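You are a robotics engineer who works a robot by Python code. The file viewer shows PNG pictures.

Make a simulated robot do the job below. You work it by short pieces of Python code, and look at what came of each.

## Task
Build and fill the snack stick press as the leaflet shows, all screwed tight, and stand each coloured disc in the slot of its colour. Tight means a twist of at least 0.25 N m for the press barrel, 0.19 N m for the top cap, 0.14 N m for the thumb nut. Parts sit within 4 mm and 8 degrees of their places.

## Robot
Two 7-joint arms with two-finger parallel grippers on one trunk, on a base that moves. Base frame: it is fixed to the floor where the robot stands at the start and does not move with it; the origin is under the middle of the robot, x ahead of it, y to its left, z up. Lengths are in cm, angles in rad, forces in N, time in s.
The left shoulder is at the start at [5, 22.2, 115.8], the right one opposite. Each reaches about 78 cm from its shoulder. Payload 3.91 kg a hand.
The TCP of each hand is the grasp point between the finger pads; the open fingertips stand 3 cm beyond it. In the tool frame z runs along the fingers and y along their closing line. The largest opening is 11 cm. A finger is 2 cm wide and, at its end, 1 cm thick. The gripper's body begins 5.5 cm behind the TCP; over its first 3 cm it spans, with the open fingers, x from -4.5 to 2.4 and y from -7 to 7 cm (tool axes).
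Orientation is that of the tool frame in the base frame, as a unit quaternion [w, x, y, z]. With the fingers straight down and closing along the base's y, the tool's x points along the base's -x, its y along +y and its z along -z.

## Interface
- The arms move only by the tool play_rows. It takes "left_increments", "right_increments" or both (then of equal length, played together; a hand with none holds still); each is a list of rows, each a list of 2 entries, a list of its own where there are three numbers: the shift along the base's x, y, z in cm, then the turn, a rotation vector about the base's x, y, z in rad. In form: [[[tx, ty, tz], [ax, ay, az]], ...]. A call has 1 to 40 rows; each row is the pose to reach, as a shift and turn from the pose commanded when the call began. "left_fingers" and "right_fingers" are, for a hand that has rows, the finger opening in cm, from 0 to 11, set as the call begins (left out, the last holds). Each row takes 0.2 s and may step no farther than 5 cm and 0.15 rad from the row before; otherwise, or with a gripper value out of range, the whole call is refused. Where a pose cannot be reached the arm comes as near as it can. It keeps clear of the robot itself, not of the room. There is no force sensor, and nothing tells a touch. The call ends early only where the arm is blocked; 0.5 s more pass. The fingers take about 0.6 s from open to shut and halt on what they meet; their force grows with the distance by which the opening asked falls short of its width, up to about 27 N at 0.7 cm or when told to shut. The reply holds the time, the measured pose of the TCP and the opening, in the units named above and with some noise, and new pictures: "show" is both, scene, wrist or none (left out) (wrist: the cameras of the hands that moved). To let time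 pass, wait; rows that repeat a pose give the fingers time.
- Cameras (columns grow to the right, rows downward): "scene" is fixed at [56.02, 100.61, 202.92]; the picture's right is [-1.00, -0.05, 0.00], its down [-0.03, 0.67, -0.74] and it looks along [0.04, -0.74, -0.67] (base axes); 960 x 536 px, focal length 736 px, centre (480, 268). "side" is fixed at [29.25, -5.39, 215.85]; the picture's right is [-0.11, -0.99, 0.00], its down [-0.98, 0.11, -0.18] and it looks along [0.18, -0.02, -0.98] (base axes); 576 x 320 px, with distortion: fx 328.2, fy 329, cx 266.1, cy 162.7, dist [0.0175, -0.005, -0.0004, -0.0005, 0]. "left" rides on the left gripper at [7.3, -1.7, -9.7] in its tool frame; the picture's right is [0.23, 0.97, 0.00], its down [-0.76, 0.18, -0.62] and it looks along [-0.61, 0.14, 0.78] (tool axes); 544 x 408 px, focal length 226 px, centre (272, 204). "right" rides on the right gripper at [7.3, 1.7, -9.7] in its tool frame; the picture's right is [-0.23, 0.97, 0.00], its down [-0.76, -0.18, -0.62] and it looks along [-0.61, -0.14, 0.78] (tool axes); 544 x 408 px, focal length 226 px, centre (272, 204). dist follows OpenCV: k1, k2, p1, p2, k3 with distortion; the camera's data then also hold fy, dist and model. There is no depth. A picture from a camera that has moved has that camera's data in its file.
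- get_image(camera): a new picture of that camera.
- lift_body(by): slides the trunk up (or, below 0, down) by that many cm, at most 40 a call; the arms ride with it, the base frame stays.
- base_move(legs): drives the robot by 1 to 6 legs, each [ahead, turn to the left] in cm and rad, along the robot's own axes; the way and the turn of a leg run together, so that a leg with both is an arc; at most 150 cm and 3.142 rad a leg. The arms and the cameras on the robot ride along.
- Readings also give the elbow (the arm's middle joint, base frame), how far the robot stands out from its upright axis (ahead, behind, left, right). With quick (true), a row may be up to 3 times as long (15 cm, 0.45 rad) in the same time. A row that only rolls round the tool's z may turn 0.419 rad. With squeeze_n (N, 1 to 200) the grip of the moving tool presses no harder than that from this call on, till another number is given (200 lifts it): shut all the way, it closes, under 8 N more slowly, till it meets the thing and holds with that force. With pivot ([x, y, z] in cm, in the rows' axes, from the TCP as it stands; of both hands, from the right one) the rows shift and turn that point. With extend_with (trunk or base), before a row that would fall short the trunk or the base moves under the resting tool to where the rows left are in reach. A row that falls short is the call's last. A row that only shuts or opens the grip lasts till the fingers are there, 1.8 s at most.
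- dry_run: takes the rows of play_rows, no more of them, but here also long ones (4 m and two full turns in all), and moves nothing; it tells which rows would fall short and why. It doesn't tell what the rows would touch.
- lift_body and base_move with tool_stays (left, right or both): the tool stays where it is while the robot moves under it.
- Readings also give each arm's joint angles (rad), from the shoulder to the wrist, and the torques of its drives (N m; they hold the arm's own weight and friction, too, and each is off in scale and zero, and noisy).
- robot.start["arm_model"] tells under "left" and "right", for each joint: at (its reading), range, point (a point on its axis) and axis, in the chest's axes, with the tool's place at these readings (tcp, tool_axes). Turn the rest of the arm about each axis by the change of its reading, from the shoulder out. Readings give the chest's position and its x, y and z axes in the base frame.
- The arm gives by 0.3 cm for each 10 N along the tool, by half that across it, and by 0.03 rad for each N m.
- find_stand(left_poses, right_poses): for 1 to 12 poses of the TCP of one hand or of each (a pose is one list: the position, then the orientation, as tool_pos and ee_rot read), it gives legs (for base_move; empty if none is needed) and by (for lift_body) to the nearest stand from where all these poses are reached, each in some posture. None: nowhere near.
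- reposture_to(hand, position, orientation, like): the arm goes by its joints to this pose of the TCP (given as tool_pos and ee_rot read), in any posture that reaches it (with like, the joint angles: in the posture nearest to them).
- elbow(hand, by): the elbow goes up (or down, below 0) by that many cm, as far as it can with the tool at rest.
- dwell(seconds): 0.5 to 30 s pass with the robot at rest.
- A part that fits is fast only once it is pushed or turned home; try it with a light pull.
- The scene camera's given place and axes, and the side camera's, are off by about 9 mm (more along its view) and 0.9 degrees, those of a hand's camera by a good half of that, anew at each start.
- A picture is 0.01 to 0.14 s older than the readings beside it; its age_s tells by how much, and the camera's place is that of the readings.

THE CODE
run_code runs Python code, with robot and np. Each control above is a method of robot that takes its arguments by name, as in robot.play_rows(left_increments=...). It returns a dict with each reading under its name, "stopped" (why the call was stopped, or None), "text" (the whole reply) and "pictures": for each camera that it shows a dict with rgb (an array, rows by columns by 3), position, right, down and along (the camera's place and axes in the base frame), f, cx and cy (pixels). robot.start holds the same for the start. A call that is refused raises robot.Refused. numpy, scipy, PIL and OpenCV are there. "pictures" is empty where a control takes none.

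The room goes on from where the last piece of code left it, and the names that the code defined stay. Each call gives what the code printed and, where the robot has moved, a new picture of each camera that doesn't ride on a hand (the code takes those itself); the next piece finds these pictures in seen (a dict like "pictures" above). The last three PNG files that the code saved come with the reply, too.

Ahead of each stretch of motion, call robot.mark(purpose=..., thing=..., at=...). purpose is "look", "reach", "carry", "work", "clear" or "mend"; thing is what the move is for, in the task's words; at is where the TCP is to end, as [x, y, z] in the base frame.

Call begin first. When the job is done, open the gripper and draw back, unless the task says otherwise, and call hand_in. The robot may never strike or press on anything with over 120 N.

Request:
begin()

```text
The code runs in /workdir/runs/start0.
time_s: 0.0
left_tool_pos: [33.74, 5.0, 133.11]
left_ee_rot: [0.0, -0.001, 1.0, 0.0]
left_gripper_width: 11.01
left_joint angles: [2.457, 0.272, -1.55, 1.279, -0.764, 2.011, -1.934]
left_joint torques: [7.82, 1.31, 3.75, -2.2, -0.02, 0.02, -0.09]
left_elbow: [23.12, 28.39, 138.68]
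right_tool_pos: [23.6, -14.9, 128.0]
right_ee_rot: [0.0, 0.0, 1.0, 0.0]
right_gripper_width: 11.01
right_joint angles: [2.37, 0.712, -1.285, 1.913, -0.635, 2.011, -1.62]
right_joint torques: [6.98, -1.74, 2.94, -3.65, -0.13, -0.02, -0.01]
right_elbow: [21.3, -40.3, 133.17]
trunk travel left (down, up): [-40.0, 8.2]
robot x, y, heading: [0.12, -0.18, -0.001]
stands out: [38.3, 29.3, 34.5, 46.7]
chest position: [-0.02, -0.05, 115.86]
chest axes: [[1.0, 0.0, 0.0], [0.0, 1.0, 0.0], [0.0, 0.0, 1.0]]
at 0 s; pictures: scene, side
```

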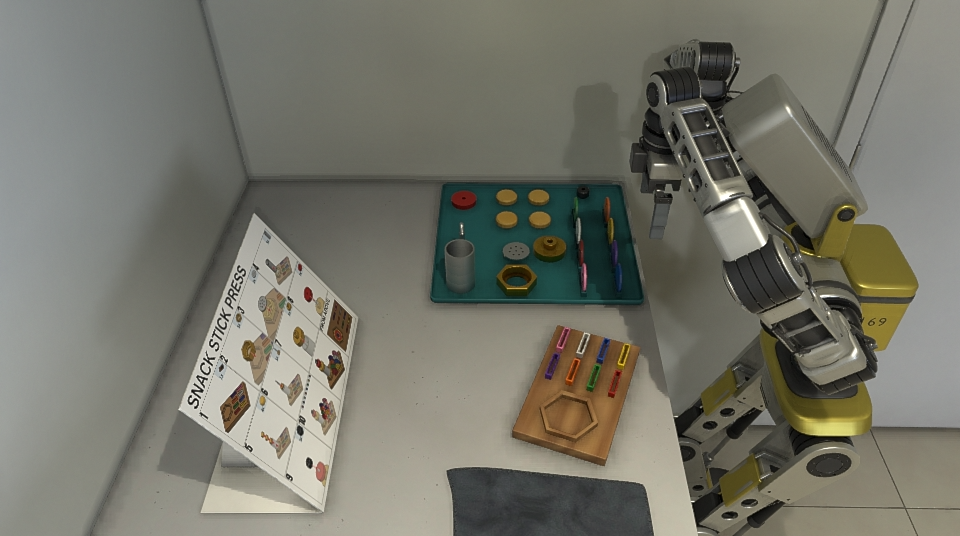

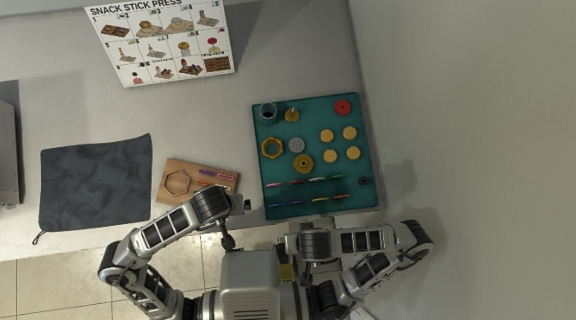

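```python
from PIL import Image
import cv2, json
print(robot.start.keys())
for k,v in robot.start.items():
    if k not in('pictures','text'): print(k, v)
P={}
for c in ['scene','side','left','right']:
    r=robot.get_image(camera=c)
    p=r['pictures'][c]; P[c]=p
    print(c,{k:v for k,v in p.items() if k!='rgb'}, p['rgb'].shape)
def save(img,name,box=None,s=1):
    im=Image.fromarray(np.asarray(img).astype(np.uint8))
    if box: im=im.crop(box)
    if s!=1: im=im.resize((int(im.width*s),int(im.height*s)),Image.BICUBIC)
    im.save(name)
save(P['left']['rgb'],'l.png',s=2)
save(P['right']['rgb'],'r.png',s=2)
save(P['scene']['rgb'],'s.png',(420,170,660,470),4)
```

```text
dict_keys(['stopped', 'text', 'time_s', 'left_tool_pos', 'left_ee_rot', 'left_gripper_width', 'left_joint angles', 'left_joint torques', 'left_elbow', 'right_tool_pos', 'right_ee_rot', 'right_gripper_width', 'right_joint angles', 'right_joint torques', 'right_elbow', 'trunk travel left (down, up)', 'robot x, y, heading', 'stands out', 'chest position', 'chest axes', 'pictures', 'arm_model'])
stopped None
time_s 0.0
left_tool_pos [33.74, 5.0, 133.11]
left_ee_rot [0.0, -0.001, 1.0, 0.0]
left_gripper_width 11.01
left_joint angles [2.457, 0.272, -1.55, 1.279, -0.764, 2.011, -1.934]
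left_joint torques [7.82, 1.31, 3.75, -2.2, -0.02, 0.02, -0.09]
left_elbow [23.12, 28.39, 138.68]
right_tool_pos [23.6, -14.9, 128.0]
right_ee_rot [0.0, 0.0, 1.0, 0.0]
right_gripper_width 11.01
right_joint angles [2.37, 0.712, -1.285, 1.913, -0.635, 2.011, -1.62]
right_joint torques [6.98, -1.74, 2.94, -3.65, -0.13, -0.02, -0.01]
right_elbow [21.3, -40.3, 133.17]
trunk travel left (down, up) [-40.0, 8.2]
robot x, y, heading [0.12, -0.18, -0.001]
stands out [38.3, 29.3, 34.5, 46.7]
chest position [-0.02, -0.05, 115.86]
chest axes [[1.0, 0.0, 0.0], [0.0, 1.0, 0.0], [0.0, 0.0, 1.0]]
arm_model {'left': {'at': [2.45777, 0.2721, -1.55003, 1.2795, -0.7648, 2.00992, -1.9333], 'range': [[-1.15192, 2.96706], [-0.40143, 2.56563], [-2.56563, 2.56563], [0.03491, 2.51327], [-2.86234, 2.86234], [-2.00713, 2.00713], [-3.00197, 3.00197]], 'point': [[5.0, 15.78, 0.0], [5.0, 22.22, 0.0], [10.43, 24.62, 6.67], [23.42, 28.3, 22.66], [27.46, 21.58, 27.9], [33.77, 5.02, 36.25], [33.76, 5.01, 30.75]], 'axis': [[0.0, -1.0, 0.0], [-0.7752, 0.0, 0.6318], [-0.6085, -0.2688, -0.7466], [0.7785, -0.0199, -0.6273], [-0.322, 0.8452, -0.4265], [0.9347, 0.3554, -0.0014], [0.0008, 0.0018, 1.0]], 'slides': [False, False, False, False, False, False, False], 'tcp': [33.75, 4.99, 17.25], 'tool_axes': [[-1.0, -0.0009, 0.0008], [-0.0009, 1.0, -0.0018], [-0.0008, -0.0018, -1.0]]}, 'right': {'at': [2.36928, 0.71157, -1.28509, 1.91375, -0.63617, 2.00992, -1.61932], 'range': [[-1.15192, 2.96706], [-0.40143, 2.56563], [-2.56563, 2.56563], [0.03491, 2.51327], [-2.86234, 2.86234], [-2.00713, 2.00713], [-3.00197, 3.00197]], 'point': [[5.0, -15.78, 0.0], [5.0, -22.22, 0.0], [9.72, -28.05, 4.84], [21.2, -40.21, 17.44], [22.76, -32.62, 22.81], [23.62, -14.91, 31.14], [23.62, -14.91, 25.64]], 'axis': [[0.0, -1.0, 0.0], [0.7163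, 0.0, -0.6978], [0.5284, -0.653, 0.5425], [-0.8157, -0.2134, 0.5377], [0.0439, 0.9039, 0.4254], [-0.9988, 0.0486, 0.0], [0.0, 0.0003, -1.0]], 'slides': [False, False, False, False, False, False, False], 'tcp': [23.62, -14.91, 12.14], 'tool_axes': [[-1.0, 0.0001, 0.0], [0.0001, 1.0, 0.0003], [0.0, 0.0003, -1.0]]}}
scene {'position': array([ 56.02, 100.61, 202.92]), 'right': array([-0.9988, -0.0484,  0.    ]), 'down': array([-0.0325,  0.6705, -0.7412]), 'along': array([ 0.0359, -0.7403, -0.6713]), 'f': 736.3, 'cx': 480.0, 'cy': 268.0, 'age_s': 0.025} (536, 960, 3)
side {'position': array([ 29.25,  -5.39, 215.85]), 'right': array([-0.1127, -0.9936,  0.    ]), 'down': array([-0.9773,  0.1109, -0.1805]), 'along': array([ 0.1793, -0.0203, -0.9836]), 'f': 328.2, 'cx': 266.1, 'cy': 162.7, 'fy': 329.0, 'dist': array([ 0.0175, -0.005 , -0.0004, -0.0005,  0.    ]), 'model': 'radial', 'age_s': 0.038} (320, 576, 3)
left {'position': array([ 26.52,   3.21, 142.79]), 'right': array([-2.283e-01,  9.736e-01, -4.000e-04]), 'down': array([0.7626, 0.179 , 0.6216]), 'along': array([ 0.6052,  0.1416, -0.7833]), 'f': 225.6, 'cx': 272.0, 'cy': 204.0, 'age_s': 0.022} (408, 544, 3)
right {'position': array([ 16.24, -13.21, 137.62]), 'right': array([2.280e-01, 9.736e-01, 7.000e-04]), 'down': array([ 0.7612, -0.1788,  0.6235]), 'along': array([ 0.6072, -0.1416, -0.7819]), 'f': 225.6, 'cx': 272.0, 'cy': 204.0, 'age_s': 0.029} (408, 544, 3)
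at 0 s; pictures: l.png, r.png, s.png
```

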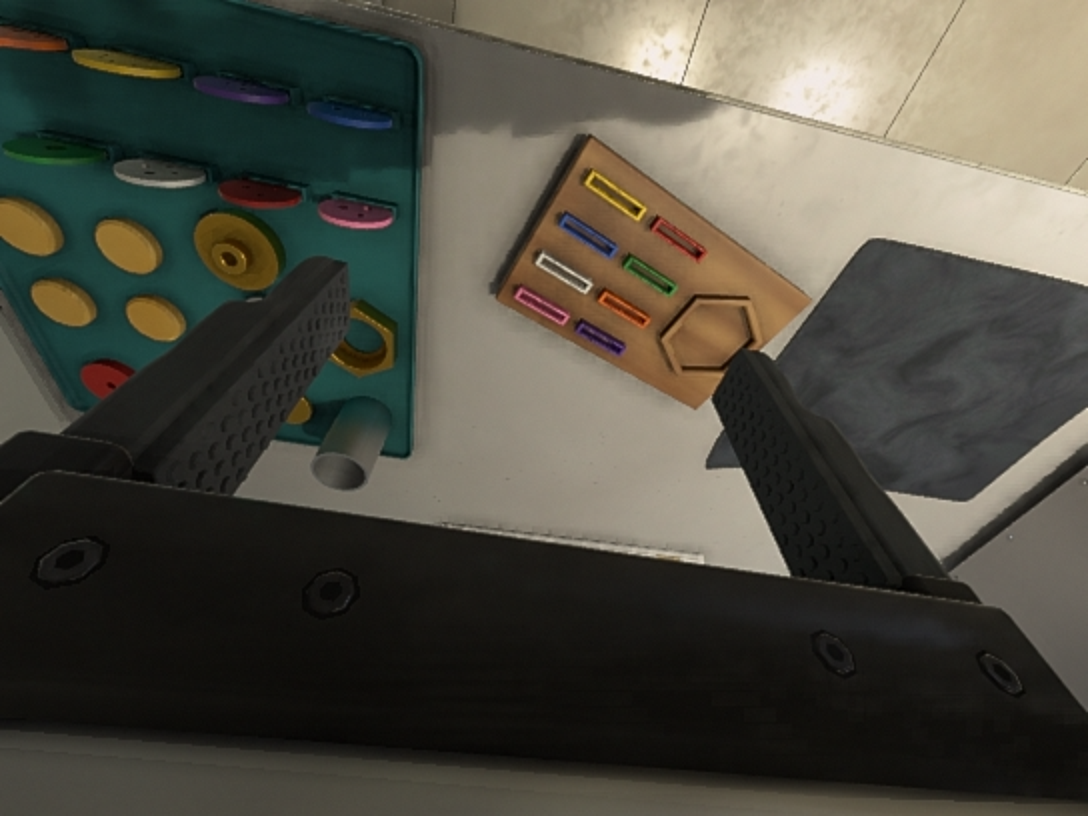

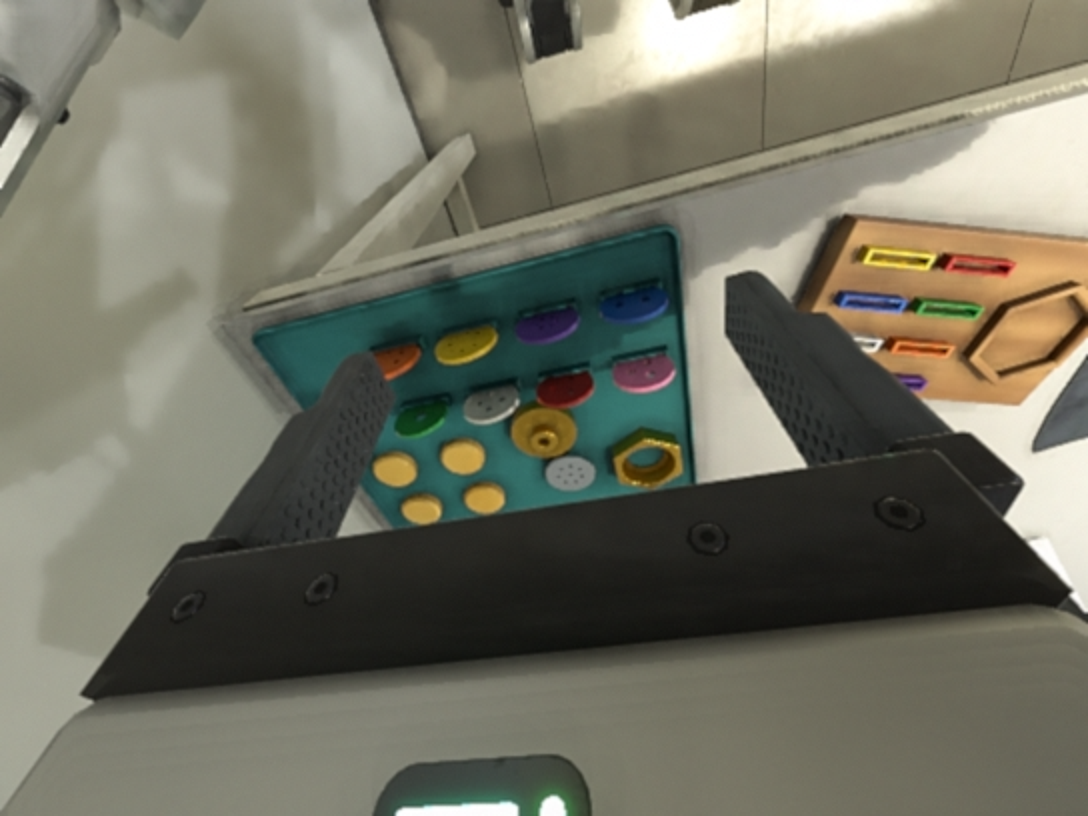

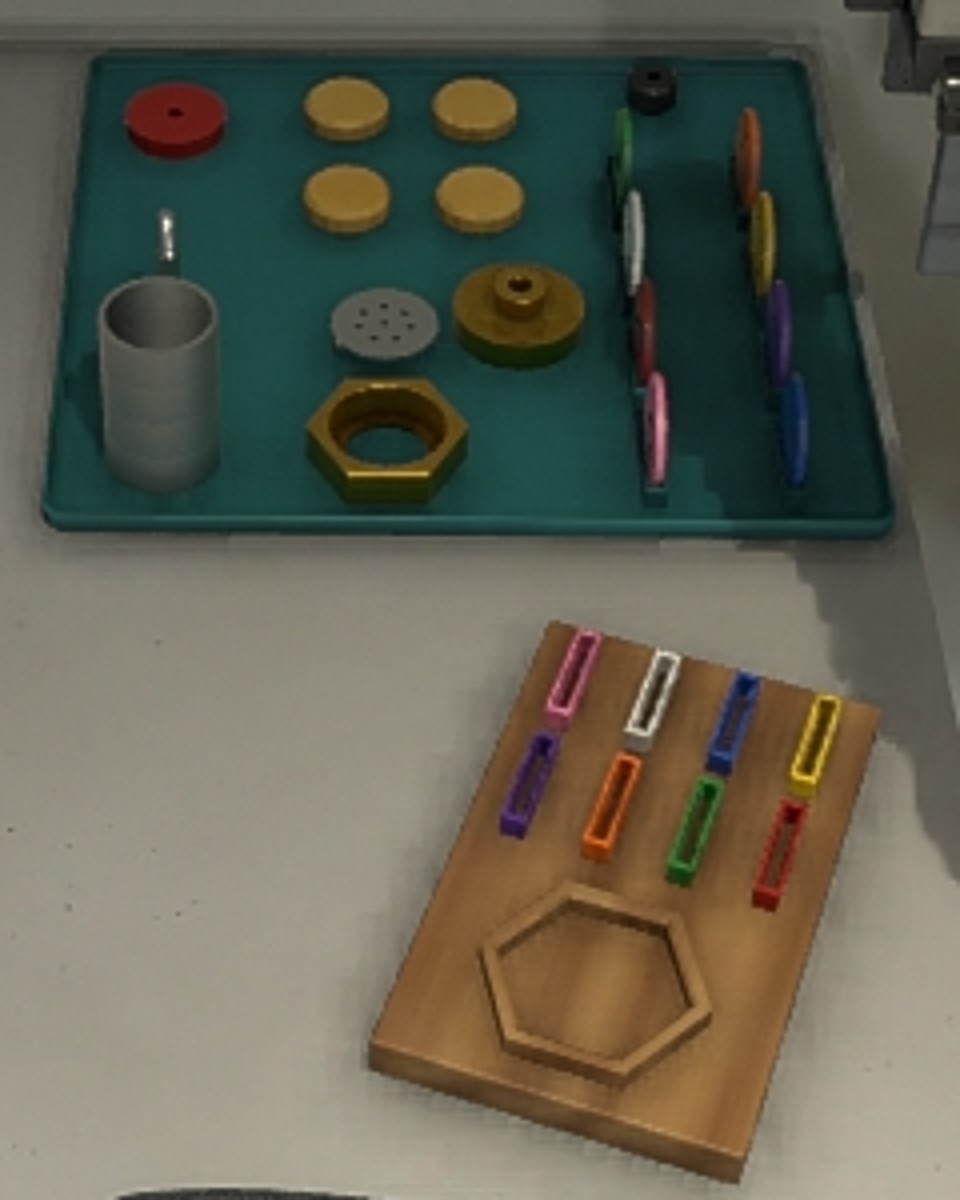

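```python
def avg(c,n=8):
    ims=[]
    for i in range(n):
        p=robot.get_image(camera=c)['pictures'][c]; ims.append(p['rgb'].astype(np.float32))
    p=dict(p); p['rgb']=np.mean(ims,0); return p
S0=avg('scene',12); D0=avg('side',12)
print(robot.get_image(camera='scene')['text'])
src=np.float32([[179,409],[254,212],[358,316],[324,511]])
W,H=1400,1000
M=cv2.getPerspectiveTransform(src,np.float32([[0,0],[W,0],[W,H],[0,H]]))
save(np.clip(cv2.warpPerspective(S0['rgb'],M,(W,H),flags=cv2.INTER_LANCZOS4),0,255),'leaf.png')
save(D0['rgb'],'leaf2.png',(75,0,245,95),8)
save(D0['rgb'],'side.png',(150,80,390,240),6)
```

```text
taken
at 0 s; pictures: leaf.png, leaf2.png, side.png
```

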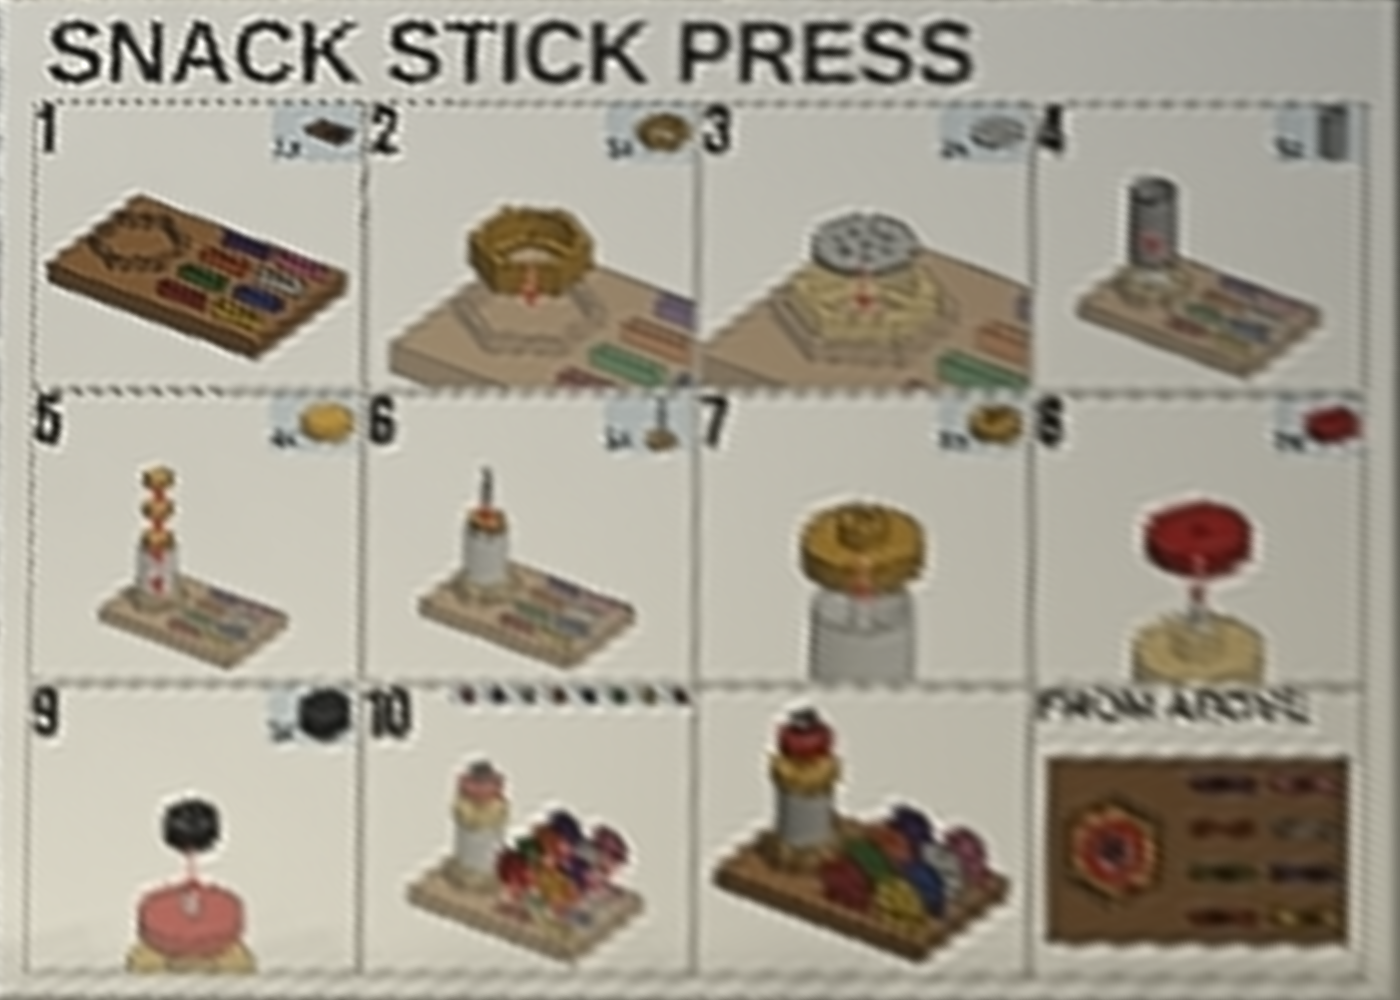

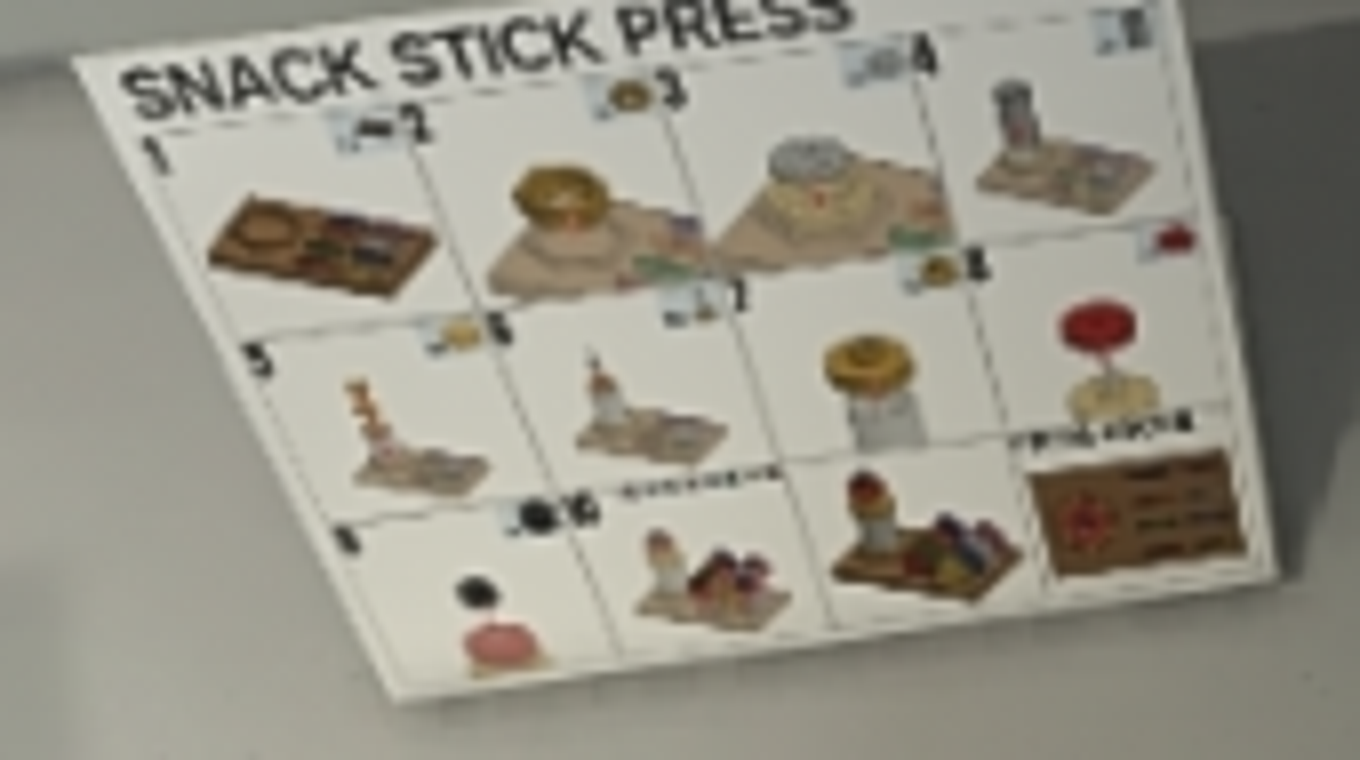

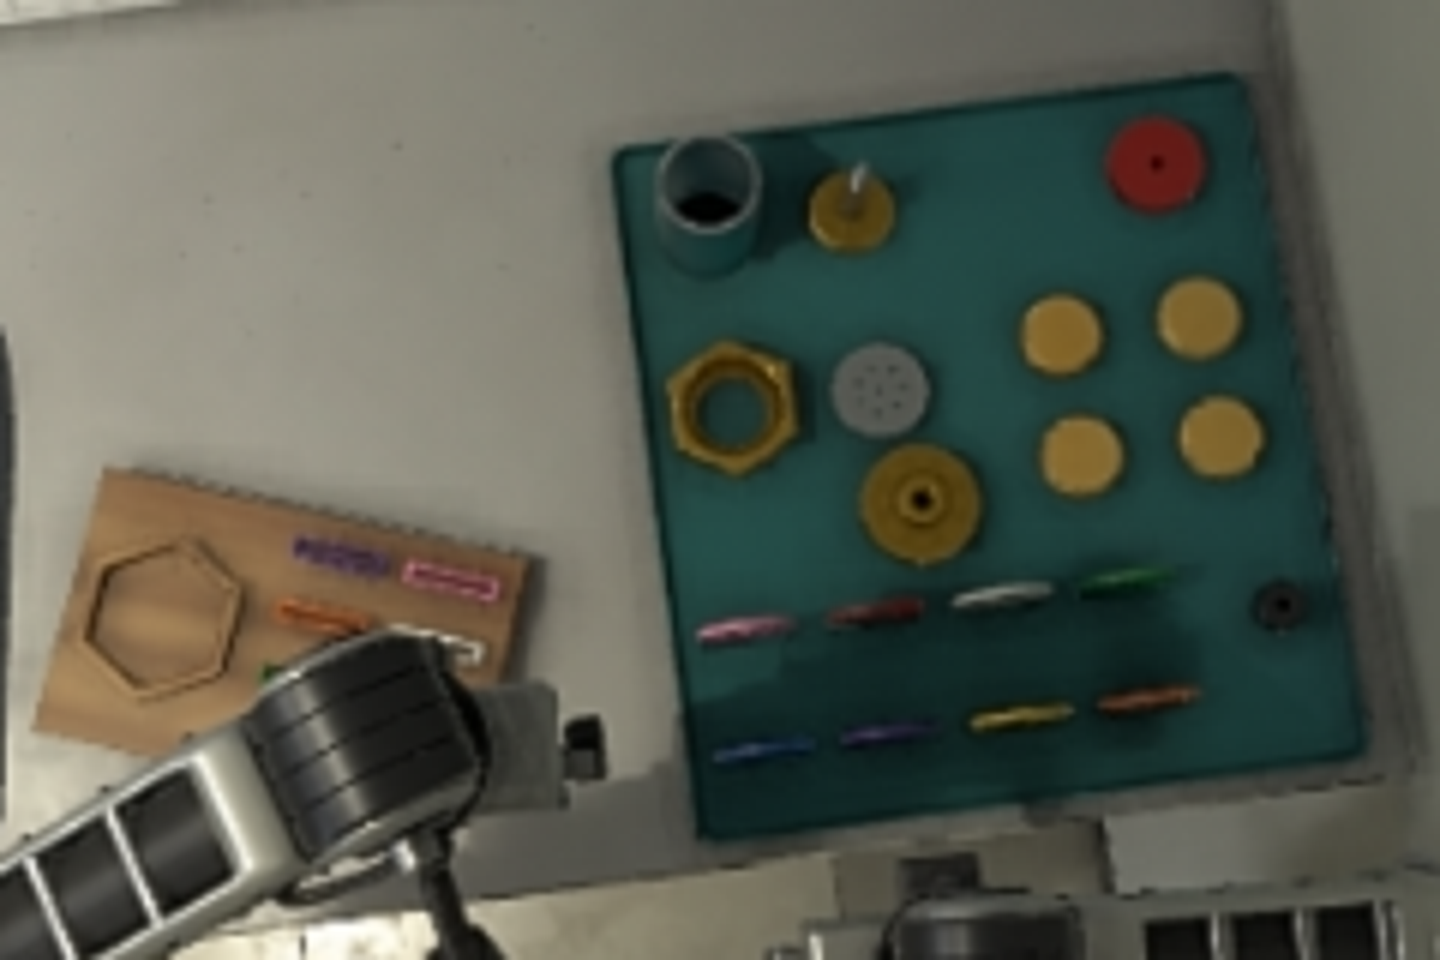

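```python
L0=avg('left',10); R0=avg('right',10)
from PIL import ImageDraw, ImageFont
def zoom(p,box,s,name=None,pts=None,step=None,gam=1.0,lines=None):
    img=p['rgb'] if isinstance(p,dict) else p
    img=255*(np.clip(img,0,255)/255.)**gam
    x0,y0,x1,y1=box
    # pixel centre (i,j) is at coordinate (i+.5,j+.5)
    im=Image.fromarray(img.astype(np.uint8)).crop(box).resize((int((x1-x0)*s),int((y1-y0)*s)),Image.BICUBIC)
    d=ImageDraw.Draw(im)
    if step is None: step=10 if s>=5 else 20
    for x in range((x0//step+1)*step,x1,step):
        d.line([((x-x0)*s,0),((x-x0)*s,8)],fill=(255,255,0)); d.text(((x-x0)*s+2,8),str(x),fill=(255,255,0))
    for y in range((y0//step+1)*step,y1,step):
        d.line([(0,(y-y0)*s),(8,(y-y0)*s)],fill=(255,255,0)); d.text((10,(y-y0)*s-5),str(y),fill=(255,255,0))
    if pts is not None:
        for q in np.asarray(pts).reshape(-1,2):
            u,v=(q[0]-x0)*s,(q[1]-y0)*s
            d.ellipse([u-1.5,v-1.5,u+1.5,v+1.5],fill=(255,0,255))
    if lines is not None:
        for ln in lines:
            d.line([((q[0]-x0)*s,(q[1]-y0)*s) for q in ln],fill=(255,0,255),width=1)
    if name: im.save(name)
    return im
zoom(S0,(425,175,575,310),9,'a.png',gam=.8)
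zoom(S0,(545,175,655,310),9,'b.png',gam=.7)
zoom(S0,(505,318,650,470),8,'c.png')
```

```text
at 0 s; pictures: a.png, b.png, c.png
```

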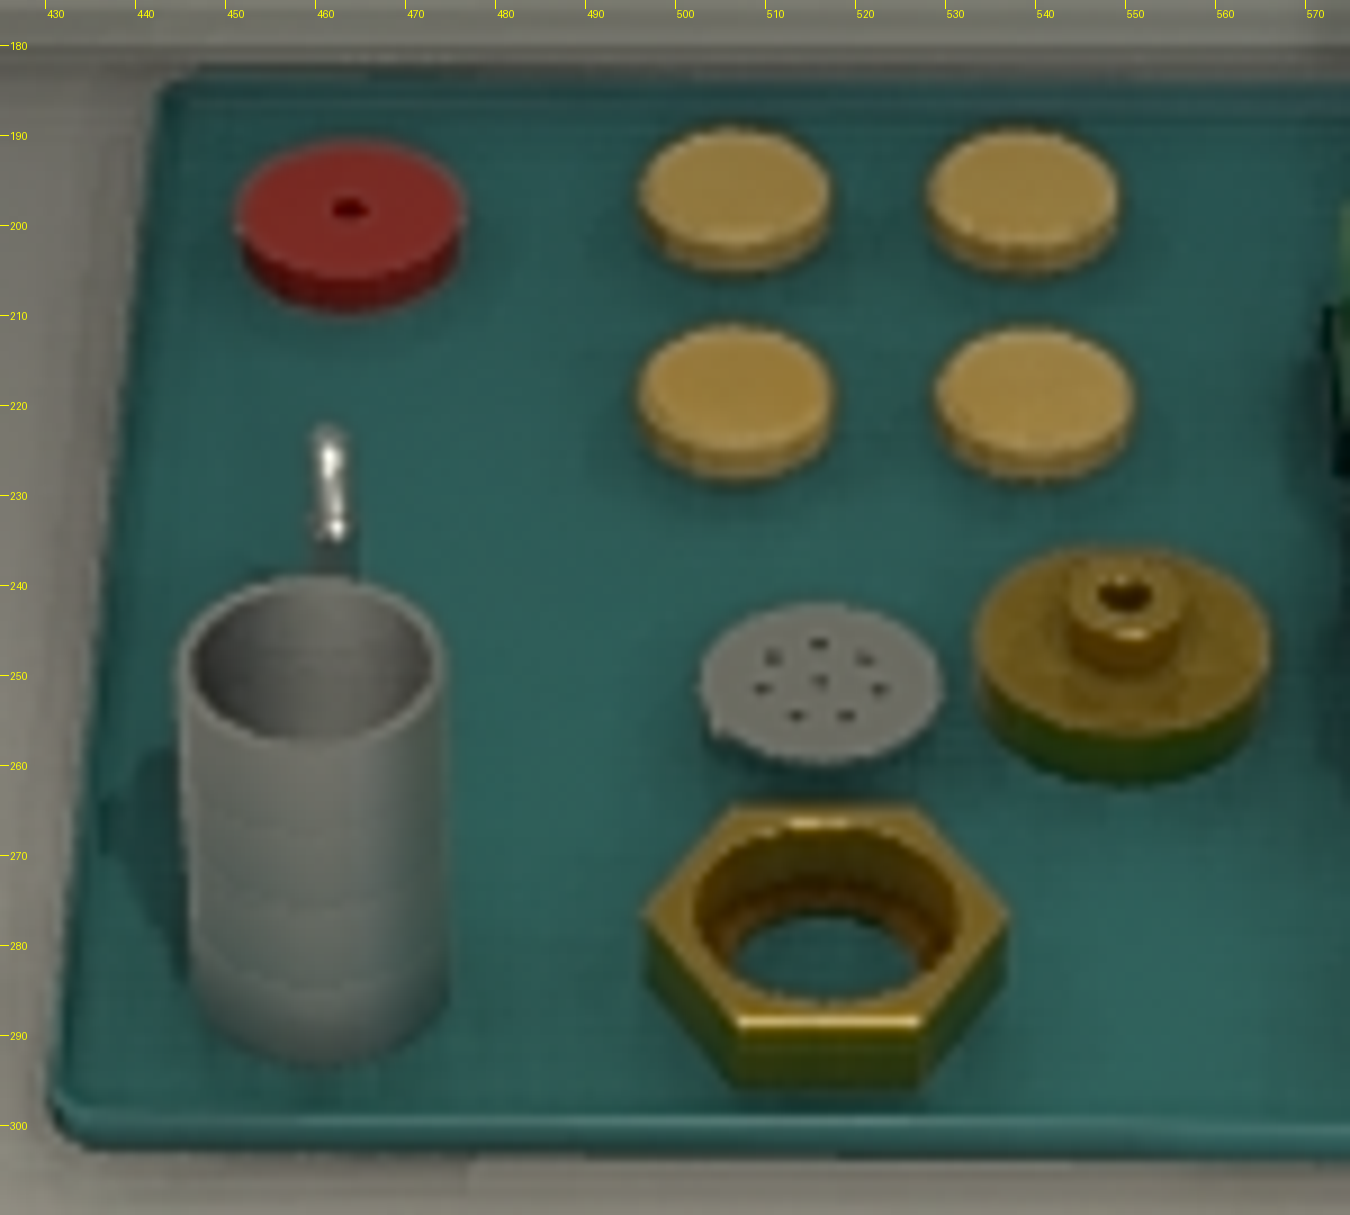

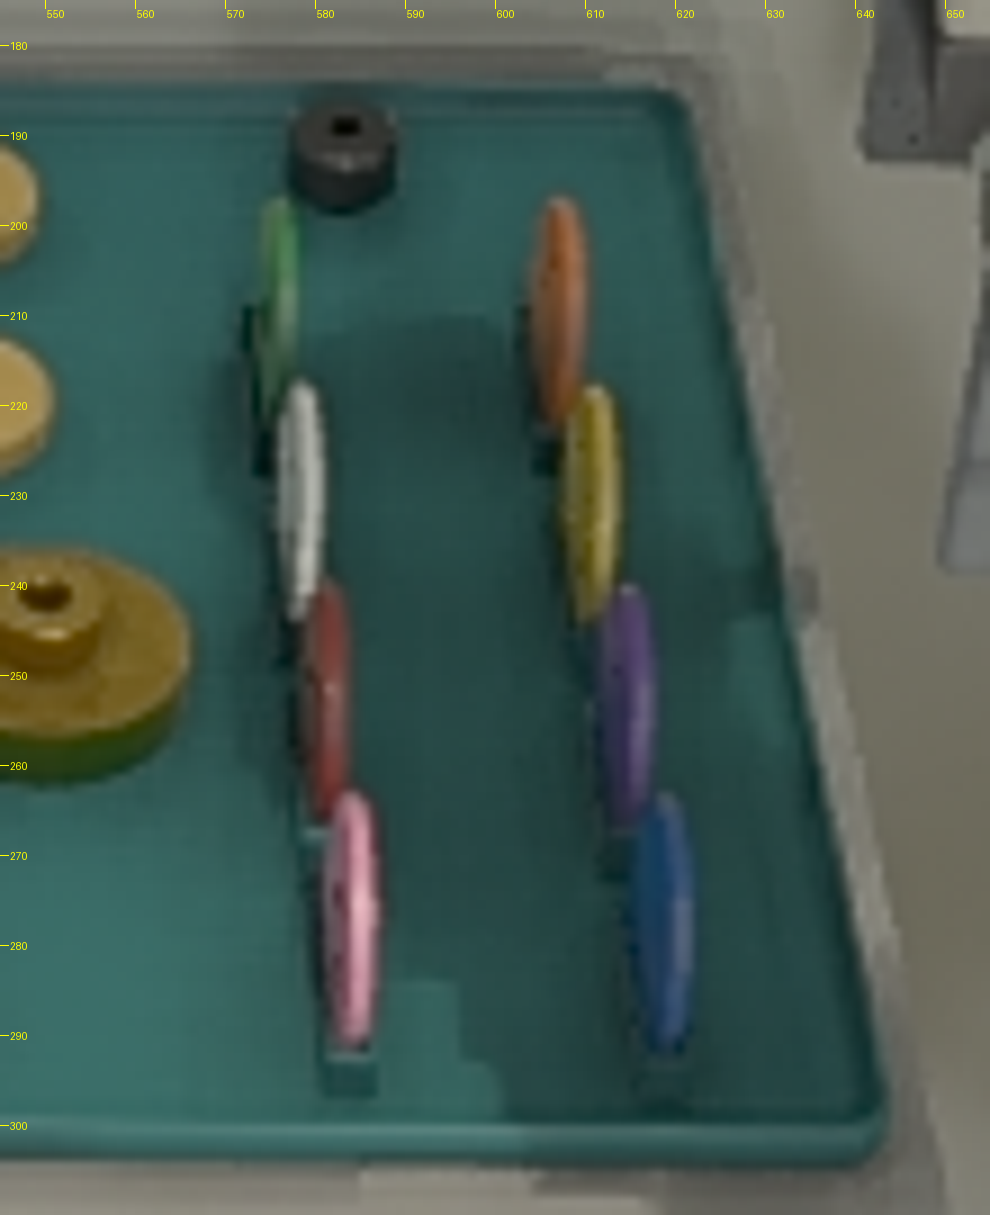

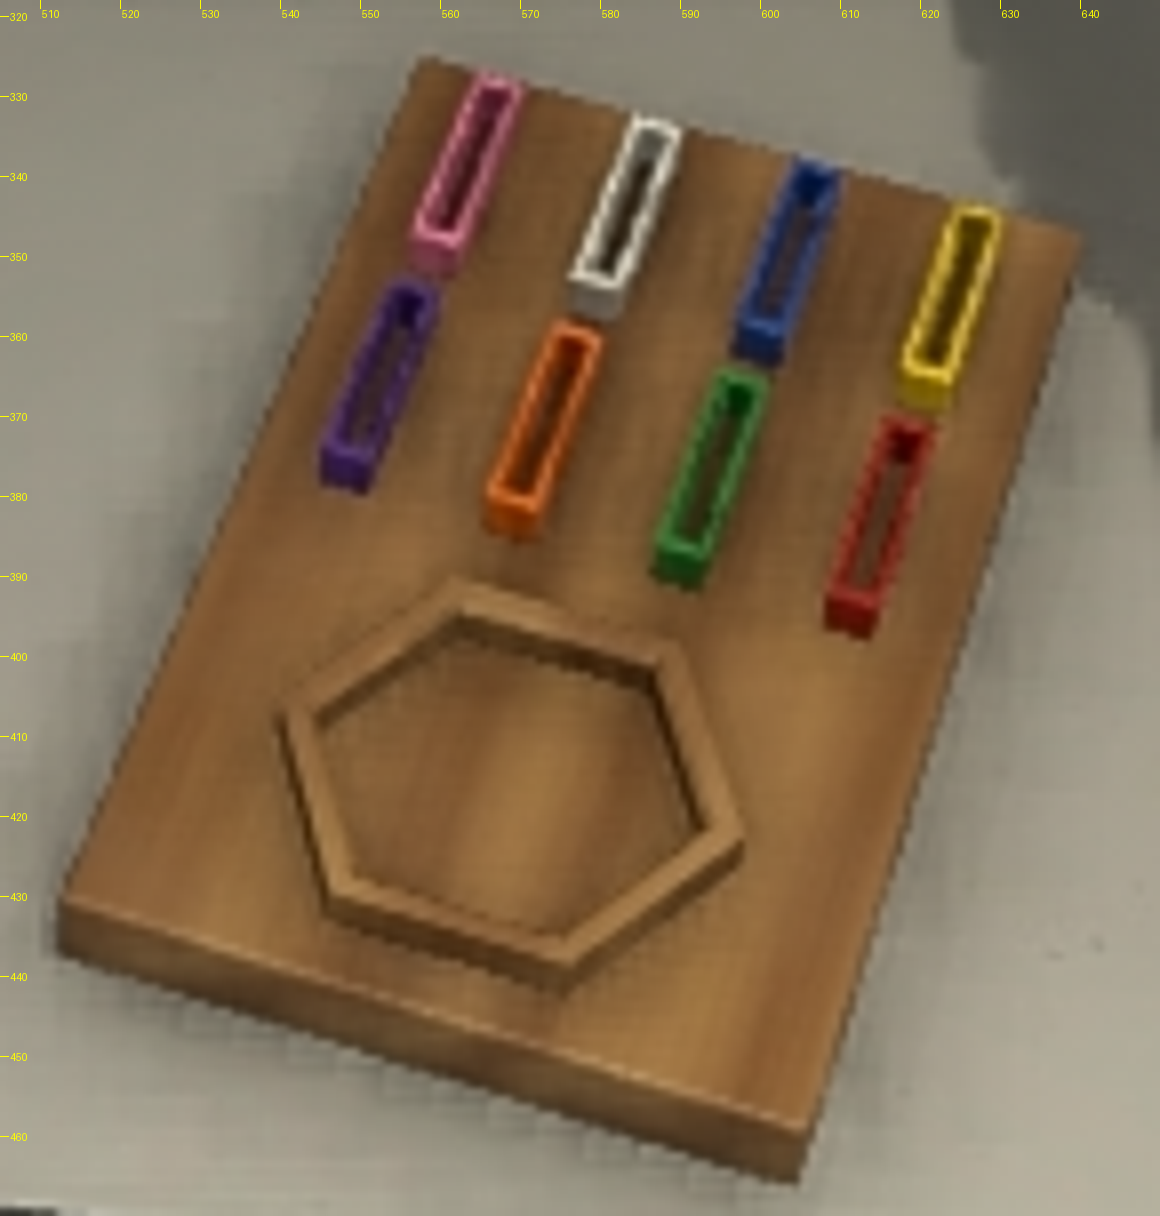

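```python
zoom(L0,(240,60,410,210),8,'a.png',gam=.8)
zoom(L0,(0,0,220,250),5,'b.png',gam=.7)
zoom(R0,(170,105,360,270),7,'c.png',gam=.8)
```

```text
at 0 s; pictures: a.png, b.png, c.png
```

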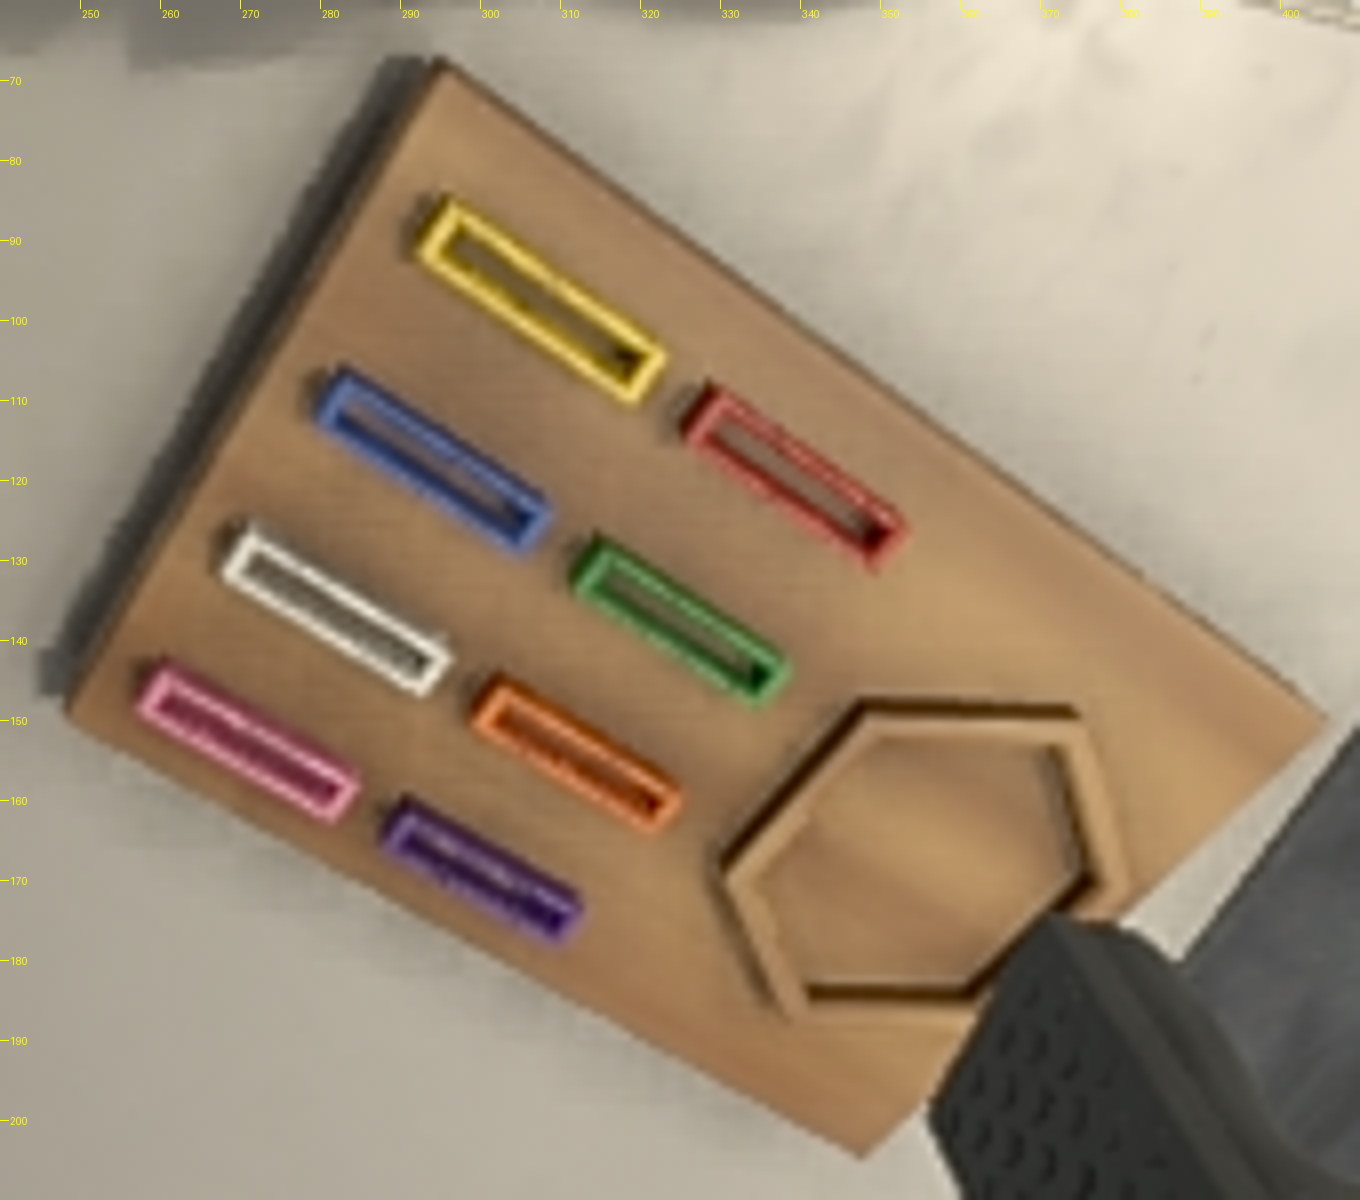

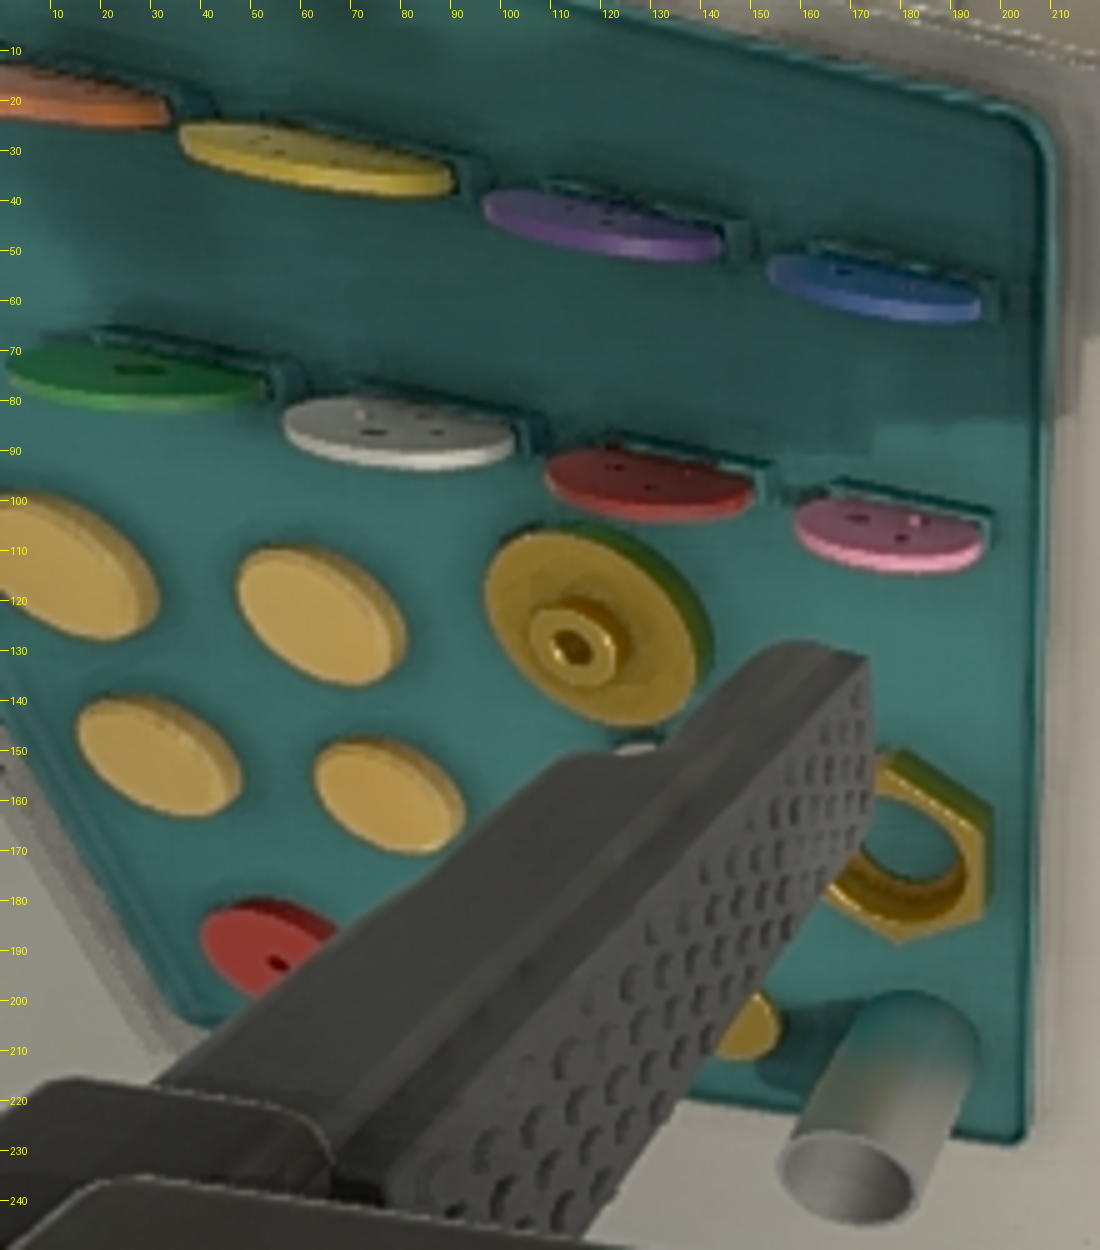

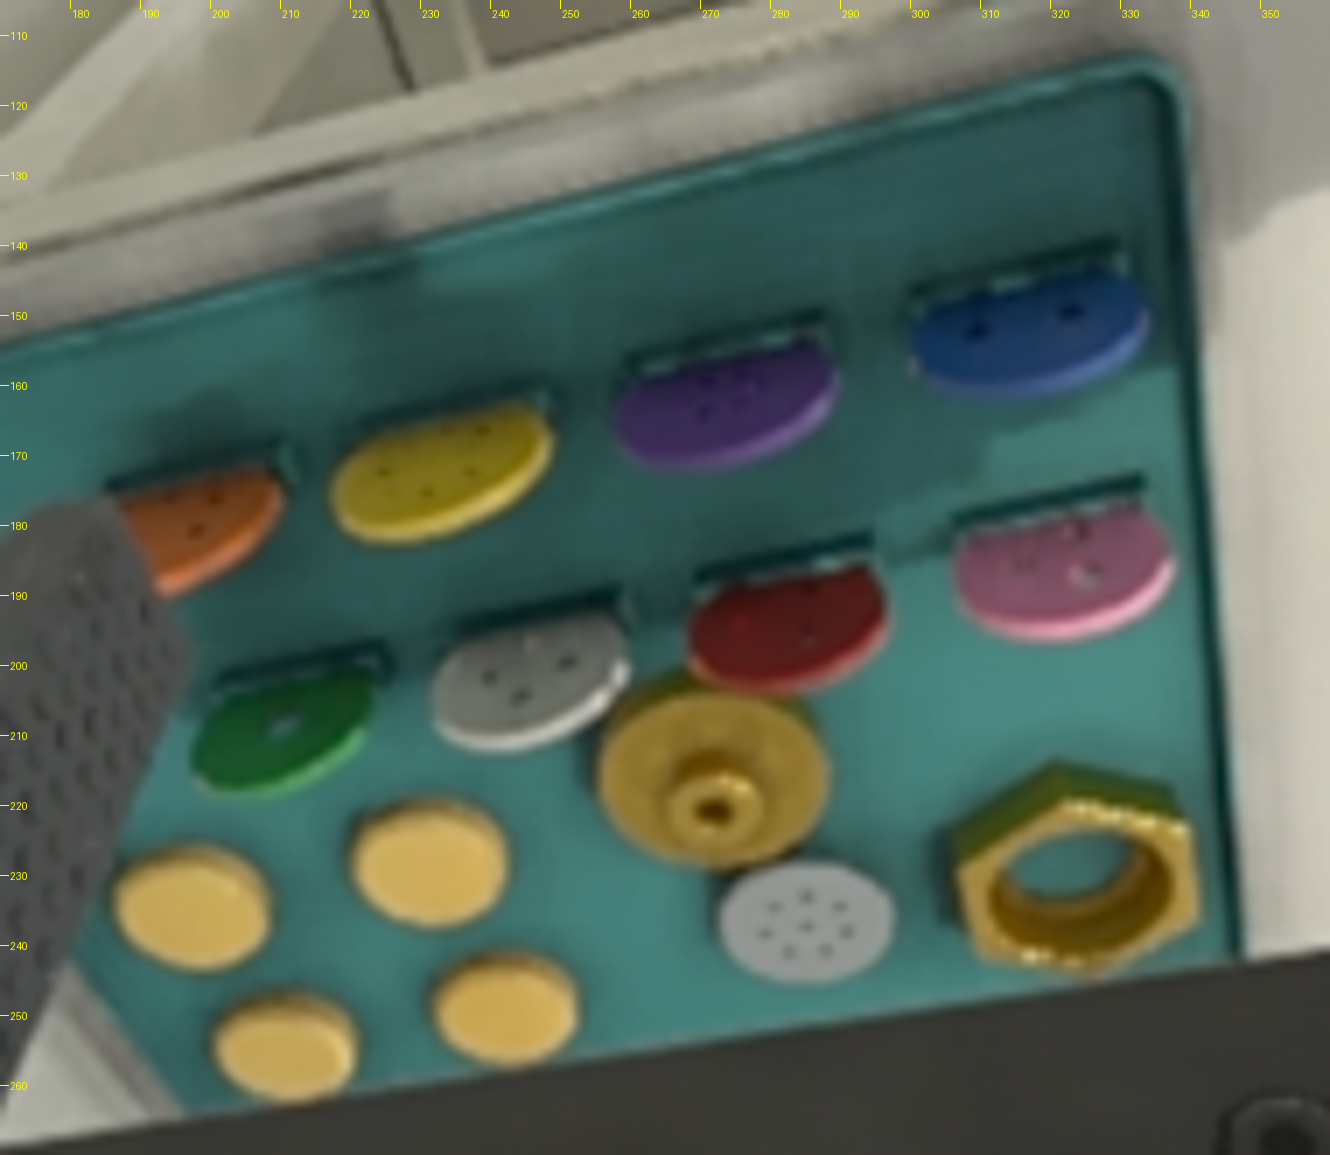

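```python
from scipy.spatial.transform import Rotation as Rot
from scipy.optimize import least_squares
np.set_printoptions(precision=2,suppress=True,linewidth=160)
def camR(p):
    R=np.stack([p['right'],p['down'],p['along']],1); u,s,vt=np.linalg.svd(R); return u@vt
def proj(p,X,corr=None):
    R=camR(p); c=np.array(p['position'],float)
    if corr is not None:
        c=c+R@corr[:3]; R=R@Rot.from_rotvec(corr[3:]).as_matrix()
    Y=(np.asarray(X,float)-c)@R
    x=Y[...,0]/Y[...,2]; y=Y[...,1]/Y[...,2]
    if 'dist' in p:
        k1,k2,p1,p2,k3=p['dist']; r2=x*x+y*y; d=1+k1*r2+k2*r2**2+k3*r2**3
        x,y=x*d+2*p1*x*y+p2*(r2+2*x*x), y*d+p1*(r2+2*y*y)+2*p2*x*y
    return np.stack([p['f']*x+p['cx'],p.get('fy',p['f'])*y+p['cy']],-1)
def Z(box,s,d): return {k:(box[0]+v[0]/s,box[1]+v[1]/s) for k,v in d.items()}
oS={**Z((425,175),9,dict(knob=(349,208),pFR=(735,186),pNR=(1023,187),pFL=(735,386),pNL=(1034,389),cap=(1125,595),die=(820,681),barrel=(311,661),ring=(826,914),rod=(328,432))),
 **Z((545,175),9,dict(nut=(345,126))),
 **Z((505,318),8,dict(A=(420,55),B=(1083,234),C=(810,1133),D=(58,900),pink=(468,160),white=(626,200),blue=(788,246),yellow=(951,290),purple=(380,368),orange=(545,412),green=(711,460),red=(881,508),hex=(512,768)))}
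oL={**Z((240,60),8,dict(B=(438,67),A=(66,712),D=(862,1160),C=(1330,716),yellow=(543,302),red=(797,478),blue=(434,461),green=(684,624),white=(337,613),orange=(579,754),pink=(250,743),purple=(484,874),hex=(930,884))),
 **Z((0,0),5,dict(cap=(572,649),knob=(278,963),barrel=(845,1178),pNL=(319,619),pFL=(388,799),pFR=(158,760)))}
oR={**Z((170,105),7,dict(pNR=(192,913),pNL=(430,869),pFR=(286,1054),pFL=(506,1015),cap=(712,810),die=(807,926),ring=(1079,891))),
 **Z((0,0),2,dict(yellow=(898.5,259),red=(979,266),blue=(872,301),green=(948.5,310),orange=(920,348.5)))}
oD=Z((150,80),6,dict(knob=(1157,162),pFR=(1199,317),pFL=(1061,334),pNR=(1221,436),pNL=(1081,454),cap=(921,499),die=(881,390),ring=(733,406),barrel=(709,182),rod=(862,166),nut=(1283,604),D=(105,467),C=(33,728),A=(533,556),purple=(343,556),pink=(451,580),hex=(163,620)))
views=[('scene',S0,oS),('left',L0,oL),('right',R0,oR),('side',D0,oD)]
CAMS=['scene','side','left','right']
def bundle(views,init=None,levels=(),verbose=True):
    names=sorted({k for v in views for k in v[2] if sum(k in w[2] for w in views)>=2})
    x0=np.concatenate([np.zeros(24)]+[init.get(n,[45,0,95]) if init else [45,0,95] for n in names]).astype(float)
    def res(x):
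        r=[]; X={n:x[24+3*i:27+3*i] for i,n in enumerate(names)}
        for c,p,o in views:
            ks=[k for k in o if k in X]; i=CAMS.index(c)
            r.append(((proj(p,np.array([X[k] for k in ks]),x[6*i:6*i+6])-np.array([o[k] for k in ks]))/0.35).ravel())
        for i,c in enumerate(CAMS):
            f=1 if i<2 else .55
            r.append(x[6*i:6*i+6]/(f*np.array([.5,.5,.8,.009,.009,.009])))
        for g in levels:
            z=np.array([X[k][2] for k in g]); r.append((z-z.mean())/0.02)
        return np.concatenate(r)
    s=least_squares(res,x0,loss='soft_l1'); x=s.x
    X={n:x[24+3*i:27+3*i] for i,n in enumerate(names)}
    C={c:x[6*i:6*i+6] for i,c in enumerate(CAMS)}
    if verbose:
        cov=np.linalg.inv(s.jac.T@s.jac); sd=np.sqrt(np.diag(cov))
        print('rms',np.sqrt(np.mean(s.fun**2)))
        for i,c in enumerate(CAMS): print(c,C[c][:3],np.degrees(C[c][3:]))
        for i,n in enumerate(names): print(n,X[n],sd[24+3*i:27+3*i])
    return X,C
COL=['pink','white','blue','yellow','purple','orange','green','red']
LEV=[COL,['A','B','C','D'],['pFR','pFL','pNR','pNL']]
X,C=bundle(views,levels=LEV)
```

```text
rms 0.606303138138618
scene [ 0.06 -0.29  0.17] [ 0.33 -0.19  0.38]
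side [ 0.1   0.09 -0.54] [-0.38 -0.19 -0.3 ]
left [0.09 0.01 1.12] [-0.02 -0.51 -0.1 ]
right [-0.03 -0.   -0.1 ] [ 0.11 -0.01 -0.05]
A [ 46.48   2.78 101.58] [0.35 0.27 0.46]
B [ 31.57   7.77 101.58] [0.32 0.25 0.46]
C [ 39.67  32.24 101.58] [0.34 0.31 0.46]
D [ 54.75  27.24 101.58] [0.38 0.31 0.46]
barrel [ 65.8  -10.03 109.18] [0.43 0.29 0.45]
blue [ 38.41   9.6  102.83] [0.33 0.24 0.45]
cap [ 47.45 -20.56 102.94] [0.38 0.3  0.5 ]
die [ 54.56 -19.   101.34] [0.41 0.31 0.51]
green [ 40.62  16.02 102.84] [0.33 0.26 0.45]
hex [ 45.35  24.36 102.75] [0.34 0.29 0.46]
knob [ 66.88 -37.59 101.09] [0.49 0.42 0.53]
nut [ 39.15 -40.61 102.22] [0.39 0.45 0.58]
orange [ 44.17  14.76 102.83] [0.34 0.26 0.45]
pFL [ 56.75 -30.2  101.27] [0.44 0.36 0.52]
pFR [ 56.95 -38.55 101.27] [0.45 0.42 0.52]
pNL [ 49.35 -30.41 101.27] [0.4  0.35 0.52]
pNR [ 49.52 -38.8  101.27] [0.42 0.41 0.52]
pink [ 45.61   7.25 102.83] [0.34 0.25 0.45]
purple [ 47.75  13.6  102.83] [0.35 0.26 0.45]
red [ 37.02  17.18 102.84] [0.32 0.26 0.45]
ring [ 54.35 -10.1  101.98] [0.39 0.28 0.49]
rod [ 66.   -18.7  108.66] [0.44 0.33 0.47]
white [ 42.08   8.4  102.84] [0.34 0.25 0.45]
yellow [ 34.92  10.83 102.84] [0.32 0.24 0.45]
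at 0 s; pictures: none, as the robot has not moved
```

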